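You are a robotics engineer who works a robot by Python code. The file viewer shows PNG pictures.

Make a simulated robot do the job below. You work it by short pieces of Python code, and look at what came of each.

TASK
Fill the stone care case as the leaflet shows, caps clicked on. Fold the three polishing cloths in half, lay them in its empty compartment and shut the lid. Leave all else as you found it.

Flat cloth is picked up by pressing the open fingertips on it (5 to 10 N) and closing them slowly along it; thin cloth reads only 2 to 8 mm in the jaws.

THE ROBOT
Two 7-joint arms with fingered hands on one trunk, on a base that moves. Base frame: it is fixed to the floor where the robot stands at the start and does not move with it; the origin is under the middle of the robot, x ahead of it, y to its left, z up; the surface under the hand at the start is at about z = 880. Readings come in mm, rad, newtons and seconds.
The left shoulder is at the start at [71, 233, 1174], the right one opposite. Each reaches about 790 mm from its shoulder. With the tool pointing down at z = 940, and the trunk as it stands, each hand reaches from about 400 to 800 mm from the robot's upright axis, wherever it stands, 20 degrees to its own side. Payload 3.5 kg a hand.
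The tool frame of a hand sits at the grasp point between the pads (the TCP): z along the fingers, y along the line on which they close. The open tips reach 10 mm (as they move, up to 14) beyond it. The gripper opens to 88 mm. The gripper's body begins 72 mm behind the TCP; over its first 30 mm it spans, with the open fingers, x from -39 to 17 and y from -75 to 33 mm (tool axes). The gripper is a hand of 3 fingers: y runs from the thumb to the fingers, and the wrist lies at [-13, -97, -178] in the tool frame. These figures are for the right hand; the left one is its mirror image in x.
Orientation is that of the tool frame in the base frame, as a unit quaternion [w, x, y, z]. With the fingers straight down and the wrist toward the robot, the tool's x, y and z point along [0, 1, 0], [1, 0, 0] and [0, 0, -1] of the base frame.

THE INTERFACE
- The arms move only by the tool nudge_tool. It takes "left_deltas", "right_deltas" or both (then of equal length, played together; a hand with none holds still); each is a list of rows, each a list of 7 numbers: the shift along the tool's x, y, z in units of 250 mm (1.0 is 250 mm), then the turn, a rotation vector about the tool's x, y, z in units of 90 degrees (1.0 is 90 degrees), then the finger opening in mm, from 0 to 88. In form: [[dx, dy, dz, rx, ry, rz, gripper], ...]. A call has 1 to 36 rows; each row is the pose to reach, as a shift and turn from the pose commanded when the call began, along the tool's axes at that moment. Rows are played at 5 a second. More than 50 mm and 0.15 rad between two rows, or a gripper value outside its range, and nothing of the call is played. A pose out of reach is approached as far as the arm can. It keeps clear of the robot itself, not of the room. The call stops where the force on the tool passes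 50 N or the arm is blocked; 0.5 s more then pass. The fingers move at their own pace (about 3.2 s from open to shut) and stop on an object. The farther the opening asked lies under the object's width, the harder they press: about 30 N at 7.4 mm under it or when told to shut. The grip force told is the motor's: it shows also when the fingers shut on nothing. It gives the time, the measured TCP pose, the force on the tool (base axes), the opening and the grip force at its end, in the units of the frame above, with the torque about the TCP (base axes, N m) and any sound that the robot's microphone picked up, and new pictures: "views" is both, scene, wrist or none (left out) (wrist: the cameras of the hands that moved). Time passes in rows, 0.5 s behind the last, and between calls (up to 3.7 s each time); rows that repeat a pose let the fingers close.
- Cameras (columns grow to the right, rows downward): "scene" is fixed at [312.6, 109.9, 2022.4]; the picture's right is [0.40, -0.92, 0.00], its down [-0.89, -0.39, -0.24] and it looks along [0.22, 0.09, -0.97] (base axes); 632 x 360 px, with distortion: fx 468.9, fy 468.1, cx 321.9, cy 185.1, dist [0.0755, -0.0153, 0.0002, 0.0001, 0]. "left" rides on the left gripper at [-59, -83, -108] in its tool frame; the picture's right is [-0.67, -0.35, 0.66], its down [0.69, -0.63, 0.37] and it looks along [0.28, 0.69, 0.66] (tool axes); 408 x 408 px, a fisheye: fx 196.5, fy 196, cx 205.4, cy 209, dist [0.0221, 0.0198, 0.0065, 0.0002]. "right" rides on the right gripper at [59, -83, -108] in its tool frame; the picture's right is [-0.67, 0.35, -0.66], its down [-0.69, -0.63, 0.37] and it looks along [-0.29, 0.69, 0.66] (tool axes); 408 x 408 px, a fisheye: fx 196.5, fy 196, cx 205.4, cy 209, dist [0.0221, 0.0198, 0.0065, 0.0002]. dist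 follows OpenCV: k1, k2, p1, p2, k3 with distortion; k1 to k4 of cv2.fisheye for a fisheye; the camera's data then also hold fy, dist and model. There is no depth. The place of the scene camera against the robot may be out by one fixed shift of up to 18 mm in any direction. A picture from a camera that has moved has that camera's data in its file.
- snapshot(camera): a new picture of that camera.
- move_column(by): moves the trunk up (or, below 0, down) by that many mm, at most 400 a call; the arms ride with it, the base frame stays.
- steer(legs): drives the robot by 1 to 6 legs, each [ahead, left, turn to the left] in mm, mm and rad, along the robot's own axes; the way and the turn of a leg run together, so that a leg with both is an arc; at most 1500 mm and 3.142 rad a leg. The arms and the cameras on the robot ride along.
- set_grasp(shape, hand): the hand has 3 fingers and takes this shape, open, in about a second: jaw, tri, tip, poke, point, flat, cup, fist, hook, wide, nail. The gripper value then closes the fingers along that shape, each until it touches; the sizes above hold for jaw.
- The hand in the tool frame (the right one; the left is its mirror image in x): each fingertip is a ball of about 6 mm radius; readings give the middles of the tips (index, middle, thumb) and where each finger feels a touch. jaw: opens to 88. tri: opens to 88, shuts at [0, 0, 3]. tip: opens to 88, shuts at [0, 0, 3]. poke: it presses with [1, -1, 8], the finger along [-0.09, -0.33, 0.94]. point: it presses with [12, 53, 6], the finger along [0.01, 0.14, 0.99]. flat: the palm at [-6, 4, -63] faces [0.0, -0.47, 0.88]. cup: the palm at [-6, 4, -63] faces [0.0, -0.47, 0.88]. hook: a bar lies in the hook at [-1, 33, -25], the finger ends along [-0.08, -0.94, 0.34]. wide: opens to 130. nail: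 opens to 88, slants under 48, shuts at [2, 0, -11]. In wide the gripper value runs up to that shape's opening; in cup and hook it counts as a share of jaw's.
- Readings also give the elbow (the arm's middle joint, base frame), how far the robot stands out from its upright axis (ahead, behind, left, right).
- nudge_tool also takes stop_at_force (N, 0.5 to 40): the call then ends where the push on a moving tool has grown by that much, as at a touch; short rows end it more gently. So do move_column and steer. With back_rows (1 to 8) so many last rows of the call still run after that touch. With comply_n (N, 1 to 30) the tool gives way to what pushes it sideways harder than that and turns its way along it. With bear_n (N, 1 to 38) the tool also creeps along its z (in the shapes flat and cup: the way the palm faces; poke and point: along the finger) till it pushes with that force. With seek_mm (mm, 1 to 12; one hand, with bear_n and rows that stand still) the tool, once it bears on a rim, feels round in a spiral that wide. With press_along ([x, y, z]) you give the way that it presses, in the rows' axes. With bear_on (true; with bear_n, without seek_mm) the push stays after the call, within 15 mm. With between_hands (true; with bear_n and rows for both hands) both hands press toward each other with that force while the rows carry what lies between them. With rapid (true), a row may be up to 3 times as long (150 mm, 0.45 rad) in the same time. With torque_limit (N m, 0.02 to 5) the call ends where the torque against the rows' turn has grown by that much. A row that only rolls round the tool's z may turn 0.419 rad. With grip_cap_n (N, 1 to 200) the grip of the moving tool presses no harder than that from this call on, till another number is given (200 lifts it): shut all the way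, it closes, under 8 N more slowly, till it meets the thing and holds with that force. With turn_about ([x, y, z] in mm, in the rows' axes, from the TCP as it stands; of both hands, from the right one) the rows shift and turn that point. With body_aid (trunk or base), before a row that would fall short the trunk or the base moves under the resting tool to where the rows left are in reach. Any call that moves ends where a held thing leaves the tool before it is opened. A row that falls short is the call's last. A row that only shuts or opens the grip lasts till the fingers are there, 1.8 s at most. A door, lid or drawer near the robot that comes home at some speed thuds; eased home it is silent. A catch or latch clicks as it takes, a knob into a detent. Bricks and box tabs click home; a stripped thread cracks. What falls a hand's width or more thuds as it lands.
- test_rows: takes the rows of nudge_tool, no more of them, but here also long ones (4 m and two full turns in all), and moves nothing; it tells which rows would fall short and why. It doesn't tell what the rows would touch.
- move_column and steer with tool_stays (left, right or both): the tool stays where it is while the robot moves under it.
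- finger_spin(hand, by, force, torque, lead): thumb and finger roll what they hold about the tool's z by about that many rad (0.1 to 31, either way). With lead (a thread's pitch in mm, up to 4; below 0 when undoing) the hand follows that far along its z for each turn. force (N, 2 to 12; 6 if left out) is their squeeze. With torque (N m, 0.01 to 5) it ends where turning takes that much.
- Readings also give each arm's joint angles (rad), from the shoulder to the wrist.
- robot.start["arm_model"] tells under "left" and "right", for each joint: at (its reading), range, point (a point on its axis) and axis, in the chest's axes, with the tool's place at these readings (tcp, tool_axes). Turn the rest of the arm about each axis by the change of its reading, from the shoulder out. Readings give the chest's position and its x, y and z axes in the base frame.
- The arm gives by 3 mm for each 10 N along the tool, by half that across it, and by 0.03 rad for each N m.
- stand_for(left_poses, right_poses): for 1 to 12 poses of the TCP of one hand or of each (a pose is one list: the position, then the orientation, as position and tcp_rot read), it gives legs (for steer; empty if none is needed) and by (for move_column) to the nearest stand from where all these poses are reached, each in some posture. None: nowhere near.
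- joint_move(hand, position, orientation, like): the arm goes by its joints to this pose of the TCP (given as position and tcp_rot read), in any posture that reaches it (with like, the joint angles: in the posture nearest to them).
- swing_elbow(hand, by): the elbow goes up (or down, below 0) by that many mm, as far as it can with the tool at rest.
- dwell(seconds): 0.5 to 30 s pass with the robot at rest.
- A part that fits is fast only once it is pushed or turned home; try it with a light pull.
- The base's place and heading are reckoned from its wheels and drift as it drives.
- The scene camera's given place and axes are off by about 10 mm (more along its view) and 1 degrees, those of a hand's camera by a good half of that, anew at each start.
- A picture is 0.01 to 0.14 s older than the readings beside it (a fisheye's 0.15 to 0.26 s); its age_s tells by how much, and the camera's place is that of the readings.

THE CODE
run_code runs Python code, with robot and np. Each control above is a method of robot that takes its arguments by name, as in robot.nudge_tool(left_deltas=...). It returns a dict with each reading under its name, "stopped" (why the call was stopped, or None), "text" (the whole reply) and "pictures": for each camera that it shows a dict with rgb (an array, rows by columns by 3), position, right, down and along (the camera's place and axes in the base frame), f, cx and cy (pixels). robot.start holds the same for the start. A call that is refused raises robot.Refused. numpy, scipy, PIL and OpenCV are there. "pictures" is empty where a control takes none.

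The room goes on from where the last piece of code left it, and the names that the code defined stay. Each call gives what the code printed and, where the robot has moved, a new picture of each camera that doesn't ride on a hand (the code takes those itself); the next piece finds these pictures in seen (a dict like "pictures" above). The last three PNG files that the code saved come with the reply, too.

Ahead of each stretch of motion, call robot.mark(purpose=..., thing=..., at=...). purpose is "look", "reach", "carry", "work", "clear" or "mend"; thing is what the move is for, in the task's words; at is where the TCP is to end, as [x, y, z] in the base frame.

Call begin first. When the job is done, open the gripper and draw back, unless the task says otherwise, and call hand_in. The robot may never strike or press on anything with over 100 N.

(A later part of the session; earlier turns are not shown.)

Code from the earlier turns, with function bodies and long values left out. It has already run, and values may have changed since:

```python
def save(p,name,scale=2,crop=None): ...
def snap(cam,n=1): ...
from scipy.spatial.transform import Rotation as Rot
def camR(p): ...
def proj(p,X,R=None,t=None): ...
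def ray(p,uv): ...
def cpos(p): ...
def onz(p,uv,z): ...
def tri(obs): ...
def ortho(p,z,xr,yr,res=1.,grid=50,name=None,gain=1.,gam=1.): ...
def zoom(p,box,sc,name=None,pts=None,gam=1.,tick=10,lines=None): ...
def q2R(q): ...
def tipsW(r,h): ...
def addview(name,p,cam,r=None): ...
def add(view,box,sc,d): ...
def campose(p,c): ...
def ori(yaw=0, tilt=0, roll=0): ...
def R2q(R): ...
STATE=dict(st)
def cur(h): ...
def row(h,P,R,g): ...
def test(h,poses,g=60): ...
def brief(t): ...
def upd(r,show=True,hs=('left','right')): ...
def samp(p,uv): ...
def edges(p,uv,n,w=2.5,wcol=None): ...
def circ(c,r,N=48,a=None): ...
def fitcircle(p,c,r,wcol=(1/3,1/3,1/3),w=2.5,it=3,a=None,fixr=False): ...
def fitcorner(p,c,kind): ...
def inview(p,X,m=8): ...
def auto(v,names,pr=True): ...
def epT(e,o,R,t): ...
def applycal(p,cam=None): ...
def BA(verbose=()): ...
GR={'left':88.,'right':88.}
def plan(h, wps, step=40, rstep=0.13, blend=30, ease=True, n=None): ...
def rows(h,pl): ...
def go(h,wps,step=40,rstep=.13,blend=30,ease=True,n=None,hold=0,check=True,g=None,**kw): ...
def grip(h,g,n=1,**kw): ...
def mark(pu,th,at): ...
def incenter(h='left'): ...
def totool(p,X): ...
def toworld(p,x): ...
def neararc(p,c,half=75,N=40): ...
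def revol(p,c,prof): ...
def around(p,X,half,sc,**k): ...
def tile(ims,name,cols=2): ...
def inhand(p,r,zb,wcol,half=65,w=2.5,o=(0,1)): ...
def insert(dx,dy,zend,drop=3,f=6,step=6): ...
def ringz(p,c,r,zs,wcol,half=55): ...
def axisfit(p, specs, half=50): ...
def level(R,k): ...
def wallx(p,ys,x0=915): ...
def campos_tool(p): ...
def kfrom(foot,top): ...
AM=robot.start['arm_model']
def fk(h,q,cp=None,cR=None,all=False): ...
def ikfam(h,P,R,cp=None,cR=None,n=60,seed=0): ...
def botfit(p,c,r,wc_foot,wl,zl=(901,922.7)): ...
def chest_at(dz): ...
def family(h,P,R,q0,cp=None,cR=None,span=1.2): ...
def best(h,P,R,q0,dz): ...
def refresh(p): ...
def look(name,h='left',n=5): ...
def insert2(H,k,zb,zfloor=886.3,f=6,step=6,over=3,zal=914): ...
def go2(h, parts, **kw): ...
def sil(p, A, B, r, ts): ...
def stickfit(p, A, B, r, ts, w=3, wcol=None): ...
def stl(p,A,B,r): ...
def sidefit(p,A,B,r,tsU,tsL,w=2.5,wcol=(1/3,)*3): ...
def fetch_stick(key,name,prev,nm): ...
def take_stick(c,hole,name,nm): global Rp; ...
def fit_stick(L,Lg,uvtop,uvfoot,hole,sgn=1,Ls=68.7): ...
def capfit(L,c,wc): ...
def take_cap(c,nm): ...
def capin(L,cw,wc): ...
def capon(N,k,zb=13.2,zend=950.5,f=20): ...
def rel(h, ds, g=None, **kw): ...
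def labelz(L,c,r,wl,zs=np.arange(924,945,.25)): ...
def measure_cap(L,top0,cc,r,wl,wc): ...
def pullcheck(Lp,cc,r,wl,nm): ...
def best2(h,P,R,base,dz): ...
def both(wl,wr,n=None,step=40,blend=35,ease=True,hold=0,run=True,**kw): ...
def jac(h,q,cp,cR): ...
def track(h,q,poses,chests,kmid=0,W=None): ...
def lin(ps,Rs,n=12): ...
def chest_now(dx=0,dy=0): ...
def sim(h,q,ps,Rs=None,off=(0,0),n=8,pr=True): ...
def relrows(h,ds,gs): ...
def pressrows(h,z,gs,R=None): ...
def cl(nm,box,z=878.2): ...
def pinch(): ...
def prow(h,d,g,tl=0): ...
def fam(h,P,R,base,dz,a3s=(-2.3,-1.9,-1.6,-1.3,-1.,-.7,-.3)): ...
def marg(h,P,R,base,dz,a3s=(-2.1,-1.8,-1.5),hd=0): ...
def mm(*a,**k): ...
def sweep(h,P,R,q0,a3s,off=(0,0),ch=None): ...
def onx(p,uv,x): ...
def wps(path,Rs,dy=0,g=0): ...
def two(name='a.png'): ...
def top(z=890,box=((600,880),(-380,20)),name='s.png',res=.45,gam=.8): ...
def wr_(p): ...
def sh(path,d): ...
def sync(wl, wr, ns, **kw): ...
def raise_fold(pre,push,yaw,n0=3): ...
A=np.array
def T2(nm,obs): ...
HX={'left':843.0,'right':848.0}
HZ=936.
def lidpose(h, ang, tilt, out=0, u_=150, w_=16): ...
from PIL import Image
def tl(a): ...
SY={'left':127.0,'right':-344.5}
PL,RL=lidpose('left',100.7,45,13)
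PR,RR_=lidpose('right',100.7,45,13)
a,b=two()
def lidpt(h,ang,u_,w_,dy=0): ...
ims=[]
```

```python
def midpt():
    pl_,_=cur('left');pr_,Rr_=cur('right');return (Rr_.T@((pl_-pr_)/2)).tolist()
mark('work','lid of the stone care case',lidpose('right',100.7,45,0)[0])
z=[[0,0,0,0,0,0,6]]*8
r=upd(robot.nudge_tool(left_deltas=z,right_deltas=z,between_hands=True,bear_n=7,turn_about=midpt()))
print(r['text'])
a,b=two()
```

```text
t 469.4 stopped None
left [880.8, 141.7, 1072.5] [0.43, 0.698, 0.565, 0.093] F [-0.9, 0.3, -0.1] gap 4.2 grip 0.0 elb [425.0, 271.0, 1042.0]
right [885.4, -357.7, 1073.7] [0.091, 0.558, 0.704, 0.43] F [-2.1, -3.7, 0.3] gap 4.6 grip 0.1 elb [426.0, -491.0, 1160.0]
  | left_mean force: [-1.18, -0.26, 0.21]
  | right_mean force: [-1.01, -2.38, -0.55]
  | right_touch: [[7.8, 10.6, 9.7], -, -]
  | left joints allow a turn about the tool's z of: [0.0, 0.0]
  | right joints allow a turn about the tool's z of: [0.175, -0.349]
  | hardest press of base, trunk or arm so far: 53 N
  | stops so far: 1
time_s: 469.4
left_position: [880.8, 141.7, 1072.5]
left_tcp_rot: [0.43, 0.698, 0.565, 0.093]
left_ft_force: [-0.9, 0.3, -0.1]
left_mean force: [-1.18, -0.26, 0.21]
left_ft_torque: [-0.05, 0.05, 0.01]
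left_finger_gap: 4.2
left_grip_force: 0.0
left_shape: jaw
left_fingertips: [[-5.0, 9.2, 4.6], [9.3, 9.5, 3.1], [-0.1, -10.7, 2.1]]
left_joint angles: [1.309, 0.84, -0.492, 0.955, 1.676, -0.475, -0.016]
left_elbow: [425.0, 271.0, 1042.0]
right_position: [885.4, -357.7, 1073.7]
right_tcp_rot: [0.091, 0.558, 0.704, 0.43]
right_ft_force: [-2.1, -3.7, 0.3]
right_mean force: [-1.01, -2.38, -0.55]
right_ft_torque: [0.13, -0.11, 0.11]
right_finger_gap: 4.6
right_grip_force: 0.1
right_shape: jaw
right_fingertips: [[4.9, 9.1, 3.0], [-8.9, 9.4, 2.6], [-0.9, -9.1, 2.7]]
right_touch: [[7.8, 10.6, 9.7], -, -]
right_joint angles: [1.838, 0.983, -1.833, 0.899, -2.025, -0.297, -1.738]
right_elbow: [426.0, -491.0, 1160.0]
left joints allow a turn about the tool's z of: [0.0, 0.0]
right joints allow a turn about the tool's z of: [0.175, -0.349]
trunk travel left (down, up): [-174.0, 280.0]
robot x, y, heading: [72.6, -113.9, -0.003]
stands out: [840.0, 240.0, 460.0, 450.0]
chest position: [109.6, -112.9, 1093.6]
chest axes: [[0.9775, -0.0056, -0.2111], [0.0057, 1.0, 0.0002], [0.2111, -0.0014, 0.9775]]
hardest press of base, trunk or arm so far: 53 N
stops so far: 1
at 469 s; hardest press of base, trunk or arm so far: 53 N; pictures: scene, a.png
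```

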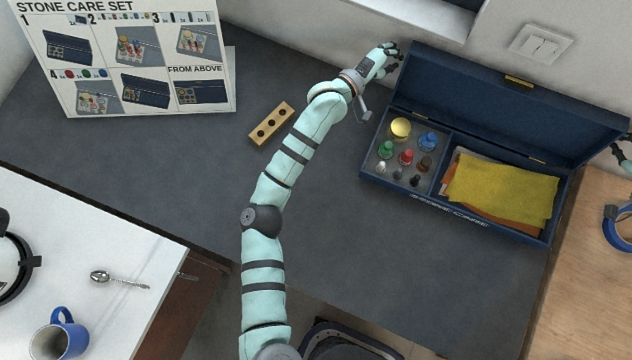

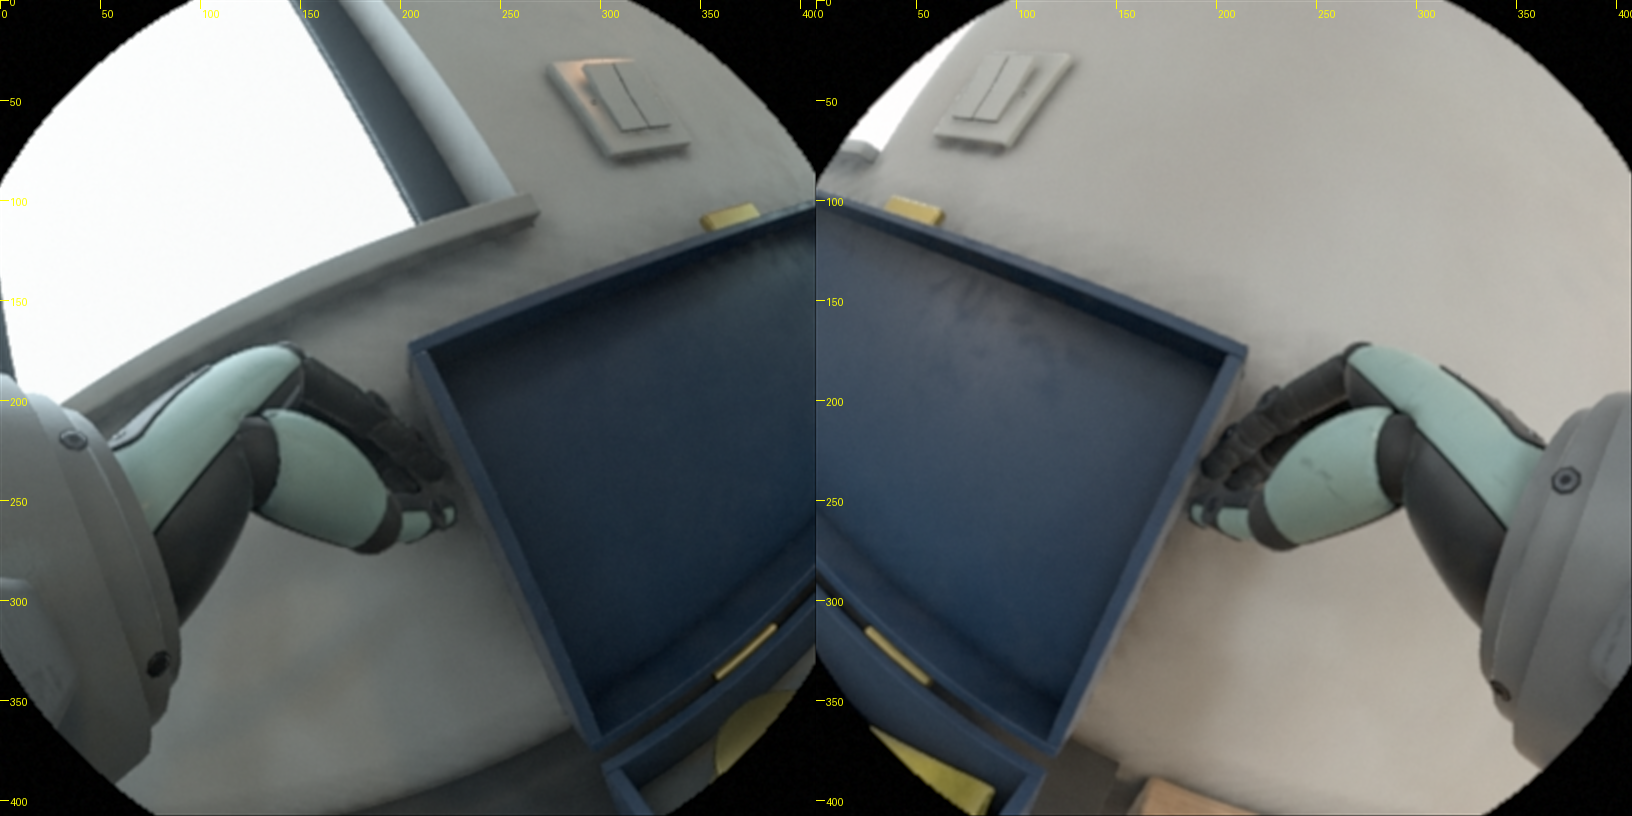

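```python
z=[[0,0,0,0,0,0,6]]*5
r=upd(robot.nudge_tool(left_deltas=z,right_deltas=z,between_hands=True,bear_n=7,turn_about=midpt()))
print(STATE['left_fingertips'],STATE['right_fingertips'])
def arcrows(a0,angs,g=6):
    out={};M=(cur('left')[0]+cur('right')[0])/2
    for h in('left','right'):
        P,R=cur(h);tip=A(STATE[h+'_fingertips'][0]);T=P+R@tip
        ax=A([HX['right']-HX['left'],SY['right']-SY['left'],0]);ax/=np.linalg.norm(ax)   # hinge, pointing to the right
        H=A([HX[h],SY[h],HZ]);rw=[]
        for an in angs:
            T1=H+Rot.from_rotvec(ax*np.radians(a0-an)).apply(T-H)
            R1=Rot.from_rotvec(ax*np.radians(tl(an)-tl(a0))).as_matrix()@R
            P1=T1-R1@tip;M1=P1+R1@R.T@(M-P)
            rw.append(np.r_[R.T@(M1-M)/250,Rot.from_matrix(R.T@R1).as_rotvec()/(np.pi/2),g].tolist())
        out[h+'_deltas']=rw;print(h,'tip',T.round(1),'end tip',T1.round(1),'end TCP',P1.round(1),'z axis',R1[:,2].round(2),'model',lidpose(h,angs[-1],tl(angs[-1]))[1][:,2].round(2));out[h]=P1
    return out
s_=np.linspace(0,1,29)[1:];angs=100.7-101.0*(3*s_**2-2*s_**3)
o=arcrows(100.7,angs)
print(robot.test_rows(left_deltas=o['left_deltas'],right_deltas=o['right_deltas'])['text'])
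```

```text
t 470.8 stopped None
left [881.2, 137.3, 1072.7] [0.43, 0.698, 0.565, 0.093] F [-1.0, 0.5, 0.4] gap 5.9 grip 0.0 elb [425.0, 270.0, 1043.0]
right [885.6, -357.9, 1073.7] [0.091, 0.56, 0.702, 0.43] F [-0.7, -9.4, 0.3] gap 4.0 grip 0.1 elb [426.0, -491.0, 1160.0]
  | left_mean force: [-0.86, 1.04, 0.36]
  | left_touch: [[-8.4, 9.8, 8.9], -, -]
  | right_mean force: [-1.15, -8.97, 1.03]
  | right_touch: [[8.4, 9.2, 10.4], -, -]
  | left joints allow a turn about the tool's z of: [0.0, 0.0]
  | right joints allow a turn about the tool's z of: [0.175, -0.349]
  | hardest press of base, trunk or arm so far: 53 N
  | stops so far: 1
[[-5.3, 9.1, 3.7], [9.3, 9.5, 3.1], [-0.1, -10.7, 2.1]] [[4.9, 9.1, 3.0], [-8.9, 9.4, 2.6], [-0.1, -8.4, 2.8]]
left tip [ 888.1  130.9 1078.7] end tip [694.2 128.9 953.1] end TCP [685.4 135.2 950.5] z axis [ 0.3  -0.5  -0.81] model [ 0.3  -0.5  -0.81]
right tip [ 892.1 -352.1 1080. ] end tip [ 698.3 -354.2  951.8] end TCP [ 689.7 -360.   948.8] z axis [ 0.29  0.5  -0.82] model [ 0.29  0.5  -0.81]
every row is in reach
left fingertips at the last pose, as now bent (base frame): [[695.0, 130.0, 954.0], [697.0, 142.0, 947.0], [677.0, 134.0, 945.0]]
right fingertips at the last pose, as now bent (base frame): [[698.0, -351.0, 951.0], [701.0, -363.0, 945.0], [682.0, -355.0, 943.0]]
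at 471 s; hardest press of base, trunk or arm so far: 53 N; pictures: scene
```

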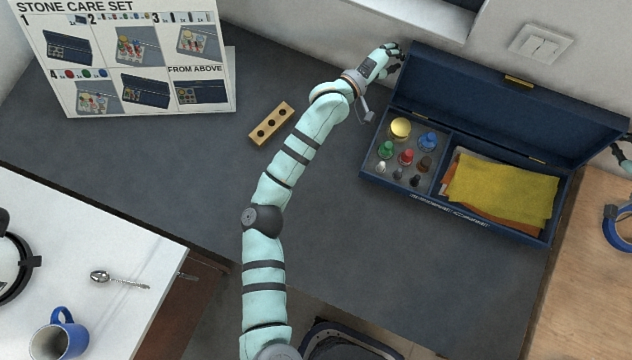

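```python
mark('work','lid of the stone care case',o['right'])
z=[[0,0,0,0,0,0,6]]*4
r=upd(robot.nudge_tool(left_deltas=z+o['left_deltas'],right_deltas=z+o['right_deltas'],between_hands=True,bear_n=7,turn_about=midpt()))
print(STATE['left_fingertips'],STATE['right_fingertips'])
a,b=two()
p=top(972,((600,960),(-420,220)),'s.png',res=.7)
```

```text
t 477.7 stopped None
left [684.2, 136.1, 950.7] [0.299, 0.7, 0.646, -0.06] F [-0.6, 1.2, 1.1] gap 5.9 grip 0.0 elb [297.0, 389.0, 1031.0]
right [690.0, -359.3, 949.1] [-0.06, 0.637, 0.708, 0.3] F [-0.1, -6.3, 1.7] gap 4.6 grip 0.1 elb [311.0, -612.0, 1124.0]
  | left_touch: [[-7.6, 9.2, 10.0], -, -]
  | right_touch: [[7.6, 9.3, 9.6], -, -]
  | left joints allow a turn about the tool's z of: [0.175, -1.571]
  | right joints allow a turn about the tool's z of: [5.934, -0.175]
  | heard: thud
  | hardest press of base, trunk or arm so far: 53 N
  | stops so far: 1
[[-5.3, 9.1, 3.7], [9.3, 9.5, 3.1], [-0.1, -10.7, 2.1]] [[4.5, 7.9, 3.4], [-8.9, 9.4, 2.6], [-0.1, -8.4, 2.8]]
at 478 s; hardest press of base, trunk or arm so far: 53 N; pictures: scene, a.png, s.png
```

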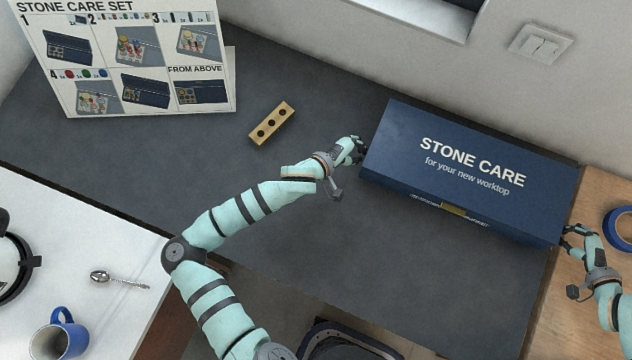

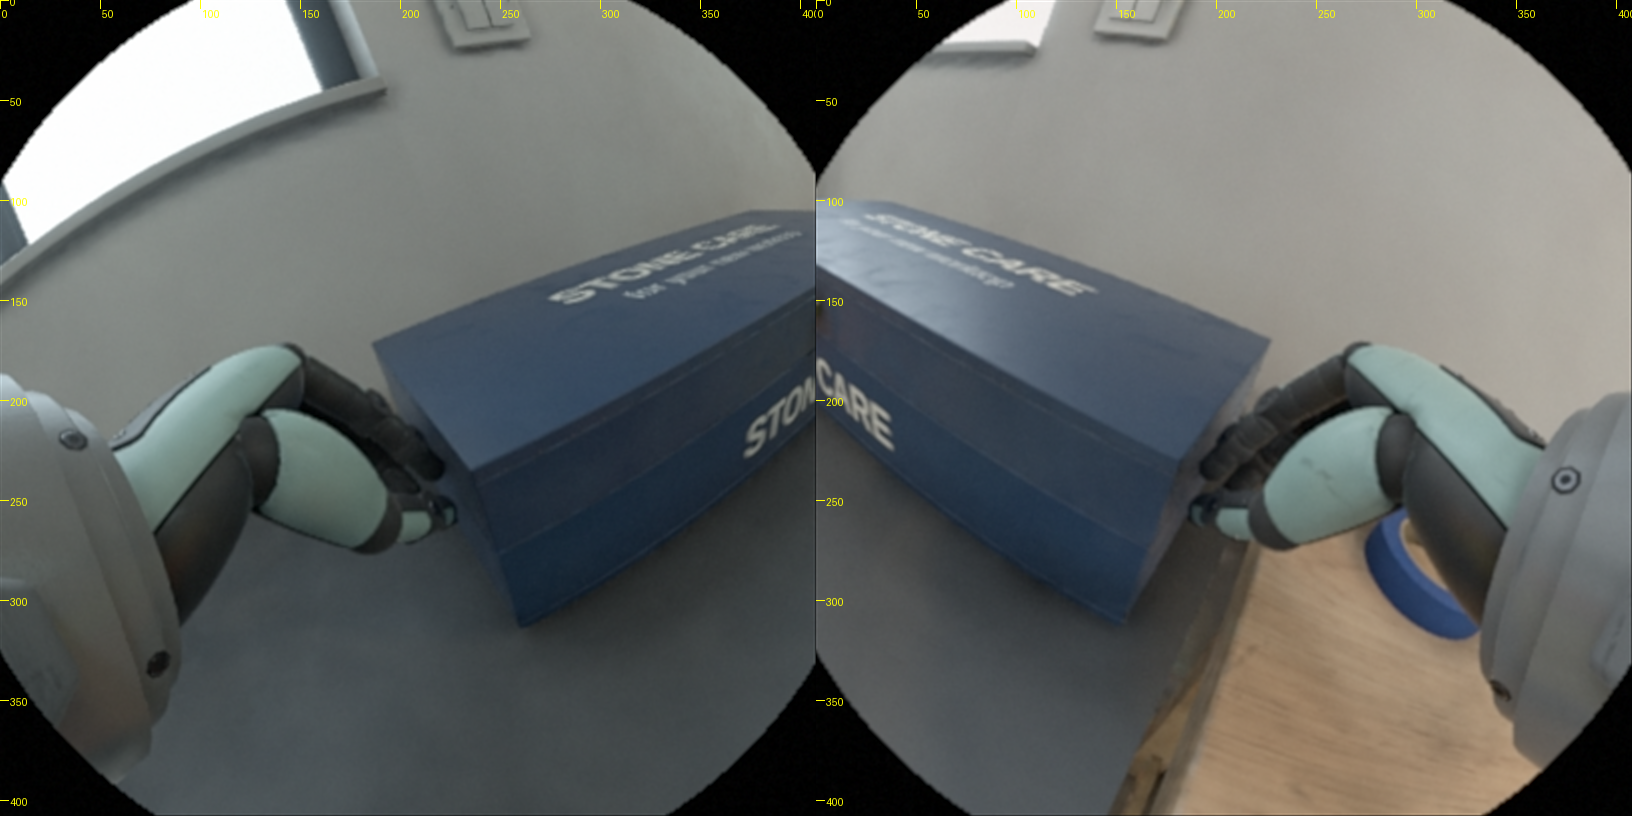

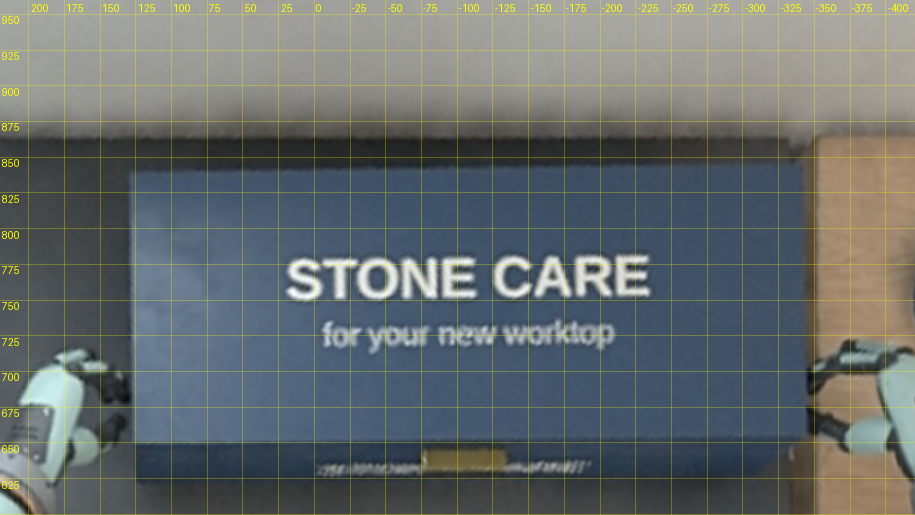

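```python
tile([zoom(a,(180,140,408,330),3.5,gam=.6,tick=20),zoom(b,(0,140,228,330),3.5,gam=.6,tick=20)],'a.png')
Re=ori(.6,12)
for h,s in(('left',1),('right',-1)):
    P0,R0_=cur(h);q=np.array(STATE[h+'_joint angles'])
    sim(h,q,[P0,P0+A([0,s*28,12]),P0+A([-15,s*30,125])],[R0_,R0_,Re])
```

```text
left 0 min elbow z 1032.0 margin 0.62 end [1.39, 1.36, -0.71, 1.87, 1.58, -1.6, 1.33] [ 344.  366. 1130.]
  left 0.5 min elbow z 1031.0 margin 0.62 end [1.35, 1.33, -0.65, 1.86, 1.58, -1.64, 1.33] [ 348.  365. 1122.]
  left 1.5 min elbow z 1030.0 margin 0.62 end [1.31, 1.3, -0.58, 1.86, 1.58, -1.69, 1.33] [ 352.  362. 1110.]
  right 0 min elbow z 1125.0 margin 0.5 end [1.98, 1.48, -1.52, 1.85, -2.2, 1.18, -2.5] [ 320. -584. 1214.]
  right 0.5 min elbow z 1124.0 margin 0.44 end [1.83, 1.47, -1.31, 1.85, -2.25, 1.26, -2.56] [ 325. -588. 1195.]
  right 1.5 min elbow z 1121.0 margin 0.37 end [1.66, 1.44, -1.09, 1.85, -2.33, 1.36, -2.63] [ 332. -591. 1173.]
at 478 s; hardest press of base, trunk or arm so far: 53 N; pictures: a.png
```

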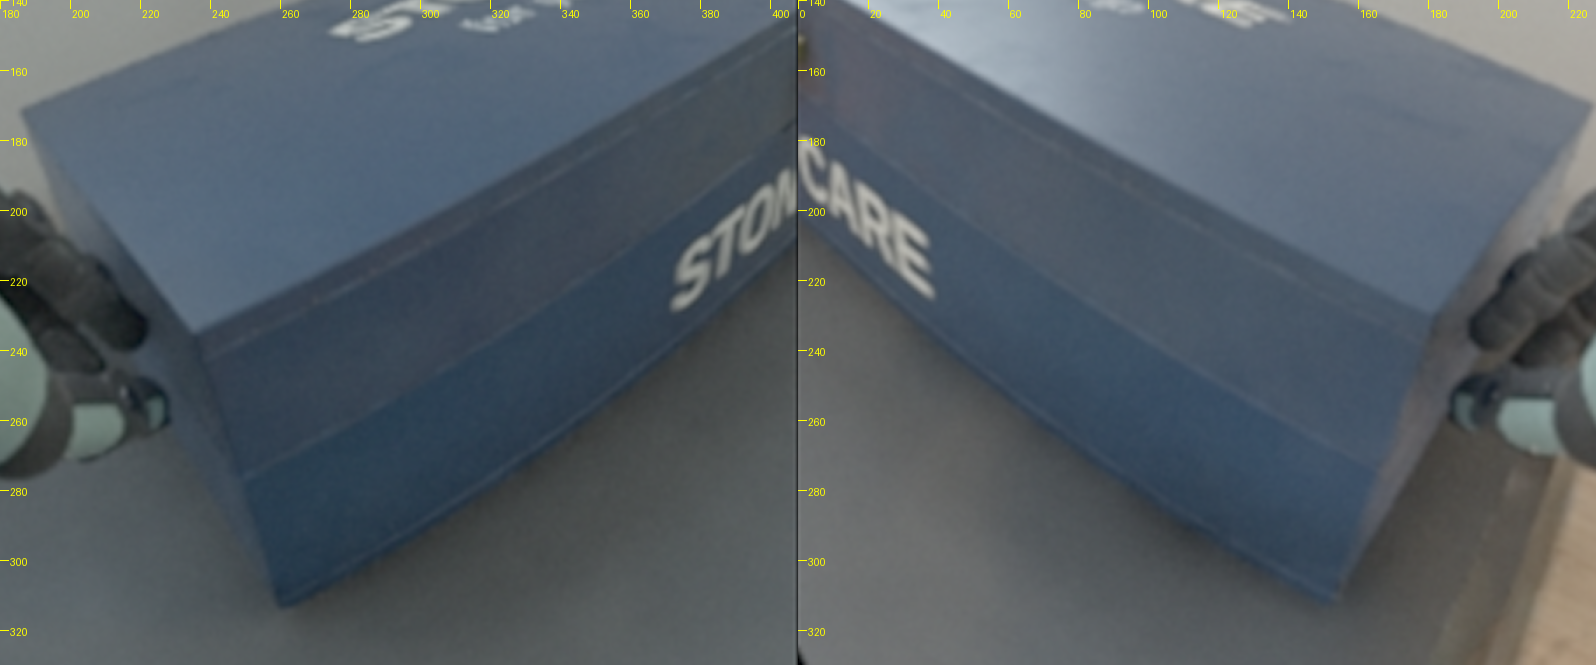

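```python
PL,RL=cur('left');PR,RR_=cur('right');GR['left']=GR['right']=6
mark('clear','lid of the stone care case',PR+A([-25,-32,130]))
r=both([(PL+A([0,30,8]),RL,20),(PL+A([-25,32,130]),Re,70)],[(PR+A([0,-30,8]),RR_,20),(PR+A([-25,-32,130]),Re,70)],n=9,blend=14)
a,b=two()
p=top(972,((560,960),(-460,480)),'s.png',res=.8)
Image.fromarray(p['rgb']).resize((1264,720),Image.LANCZOS).save('f.png')
```

```text
t 480.7 stopped None
left [661.9, 168.2, 1079.7] [0.074, 0.703, 0.704, 0.075] F [-0.9, -0.3, 0.6] gap 72.7 grip 0.0 elb [336.0, 371.0, 1135.0]
right [666.1, -388.4, 1078.3] [0.072, 0.698, 0.708, 0.074] F [-0.1, -2.1, -2.0] gap 72.7 grip 0.1 elb [312.0, -589.0, 1213.0]
  | left joints allow a turn about the tool's z of: [1.92, -1.222]
  | right joints allow a turn about the tool's z of: [5.585, -0.349]
  | hardest press of base, trunk or arm so far: 53 N
  | stops so far: 1
at 481 s; hardest press of base, trunk or arm so far: 53 N; pictures: scene, a.png, s.png, f.png
```

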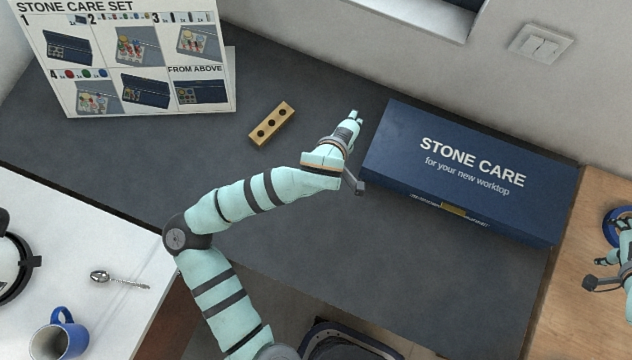

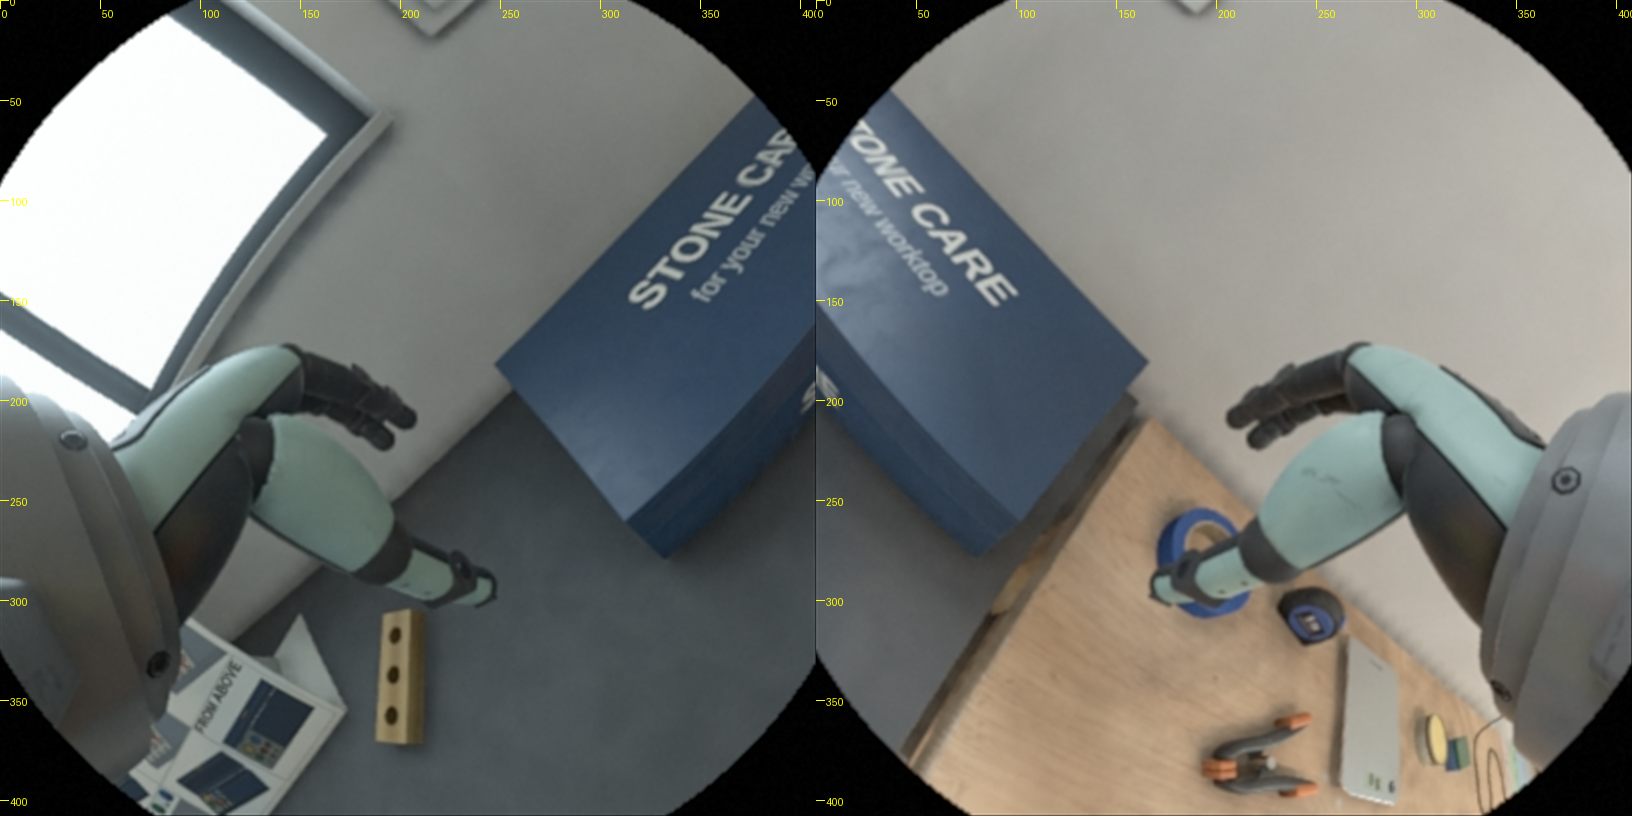

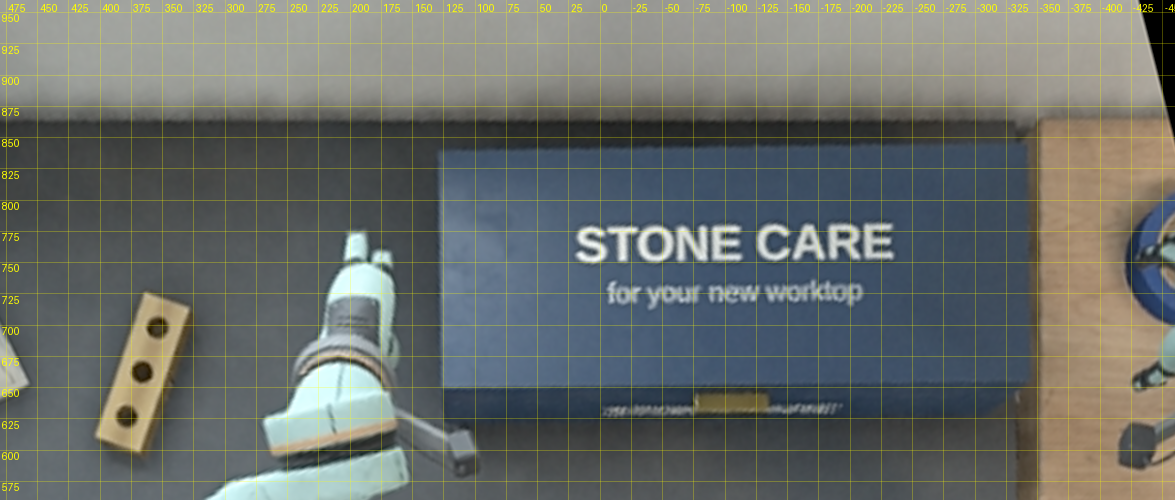

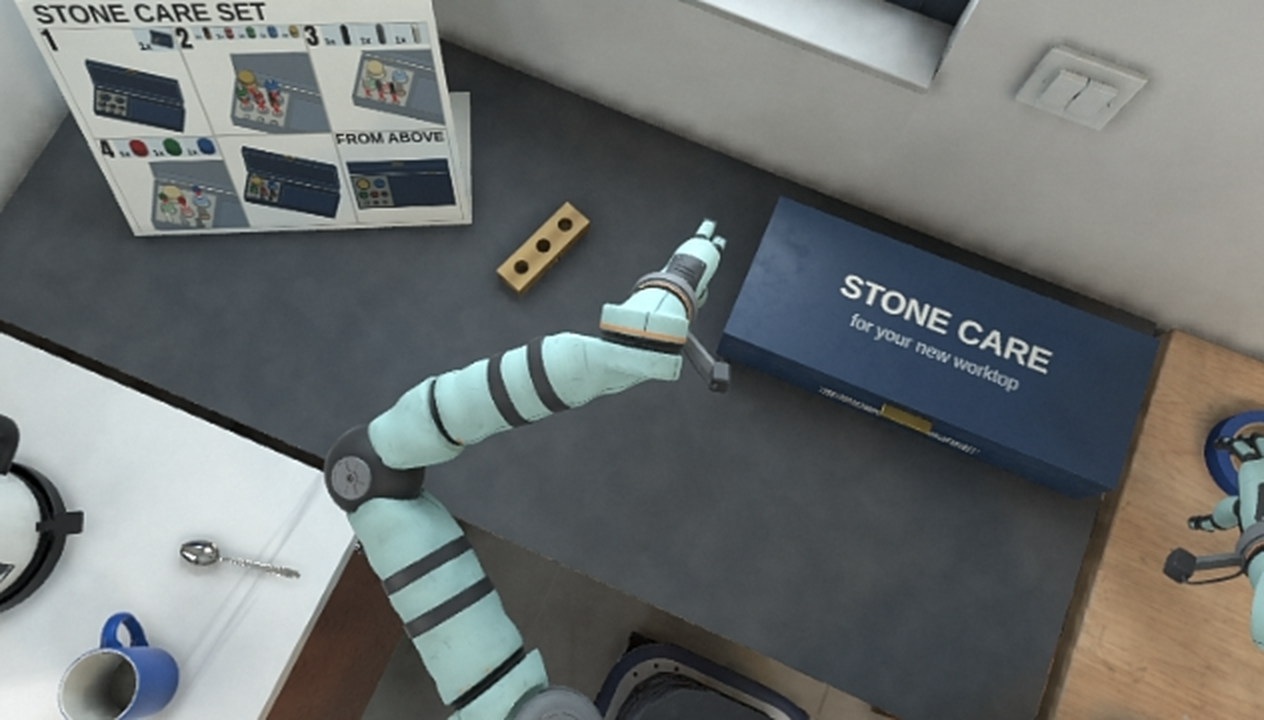

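```python
s0=robot.start['pictures']['scene']['rgb'];s1=snap('scene',4)['rgb']
I=np.vstack([s0,s1]);Image.fromarray(I).resize((1264,1440),Image.LANCZOS).save('f.png')
```

```text
at 481 s; hardest press of base, trunk or arm so far: 53 N; pictures: f.png
```

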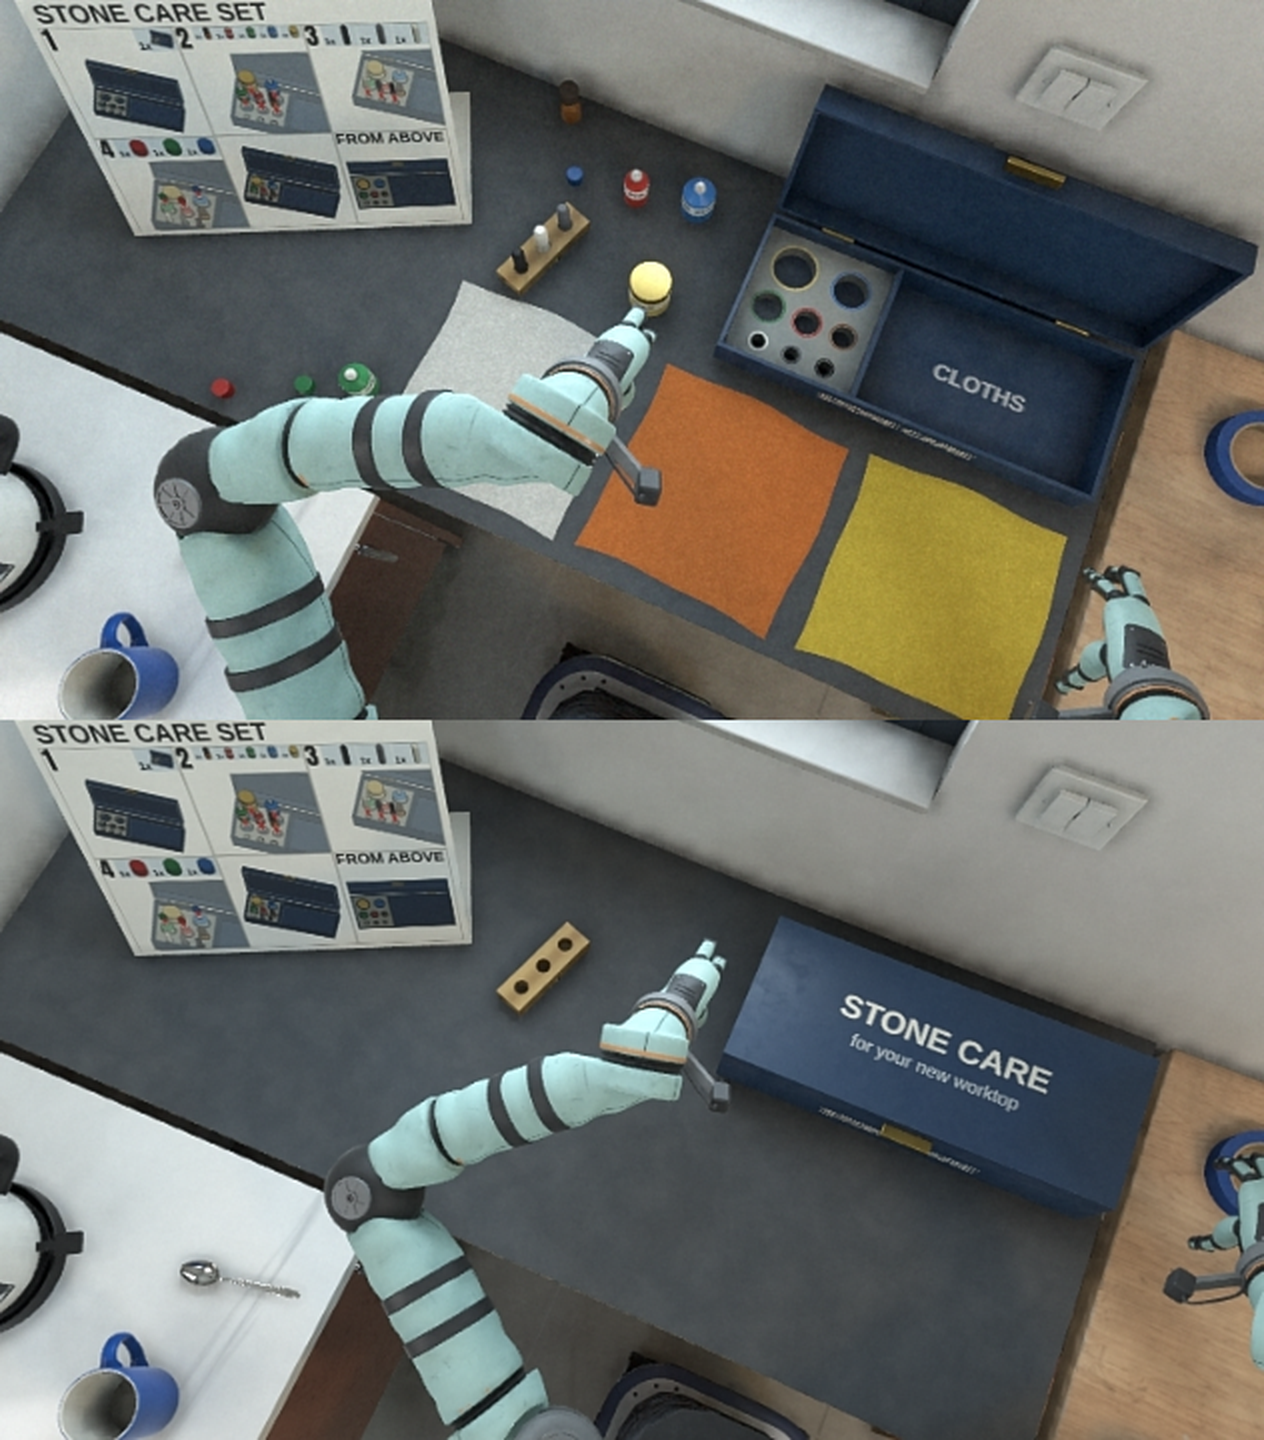

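Request:
hand_in()

```text
Handed in.
```

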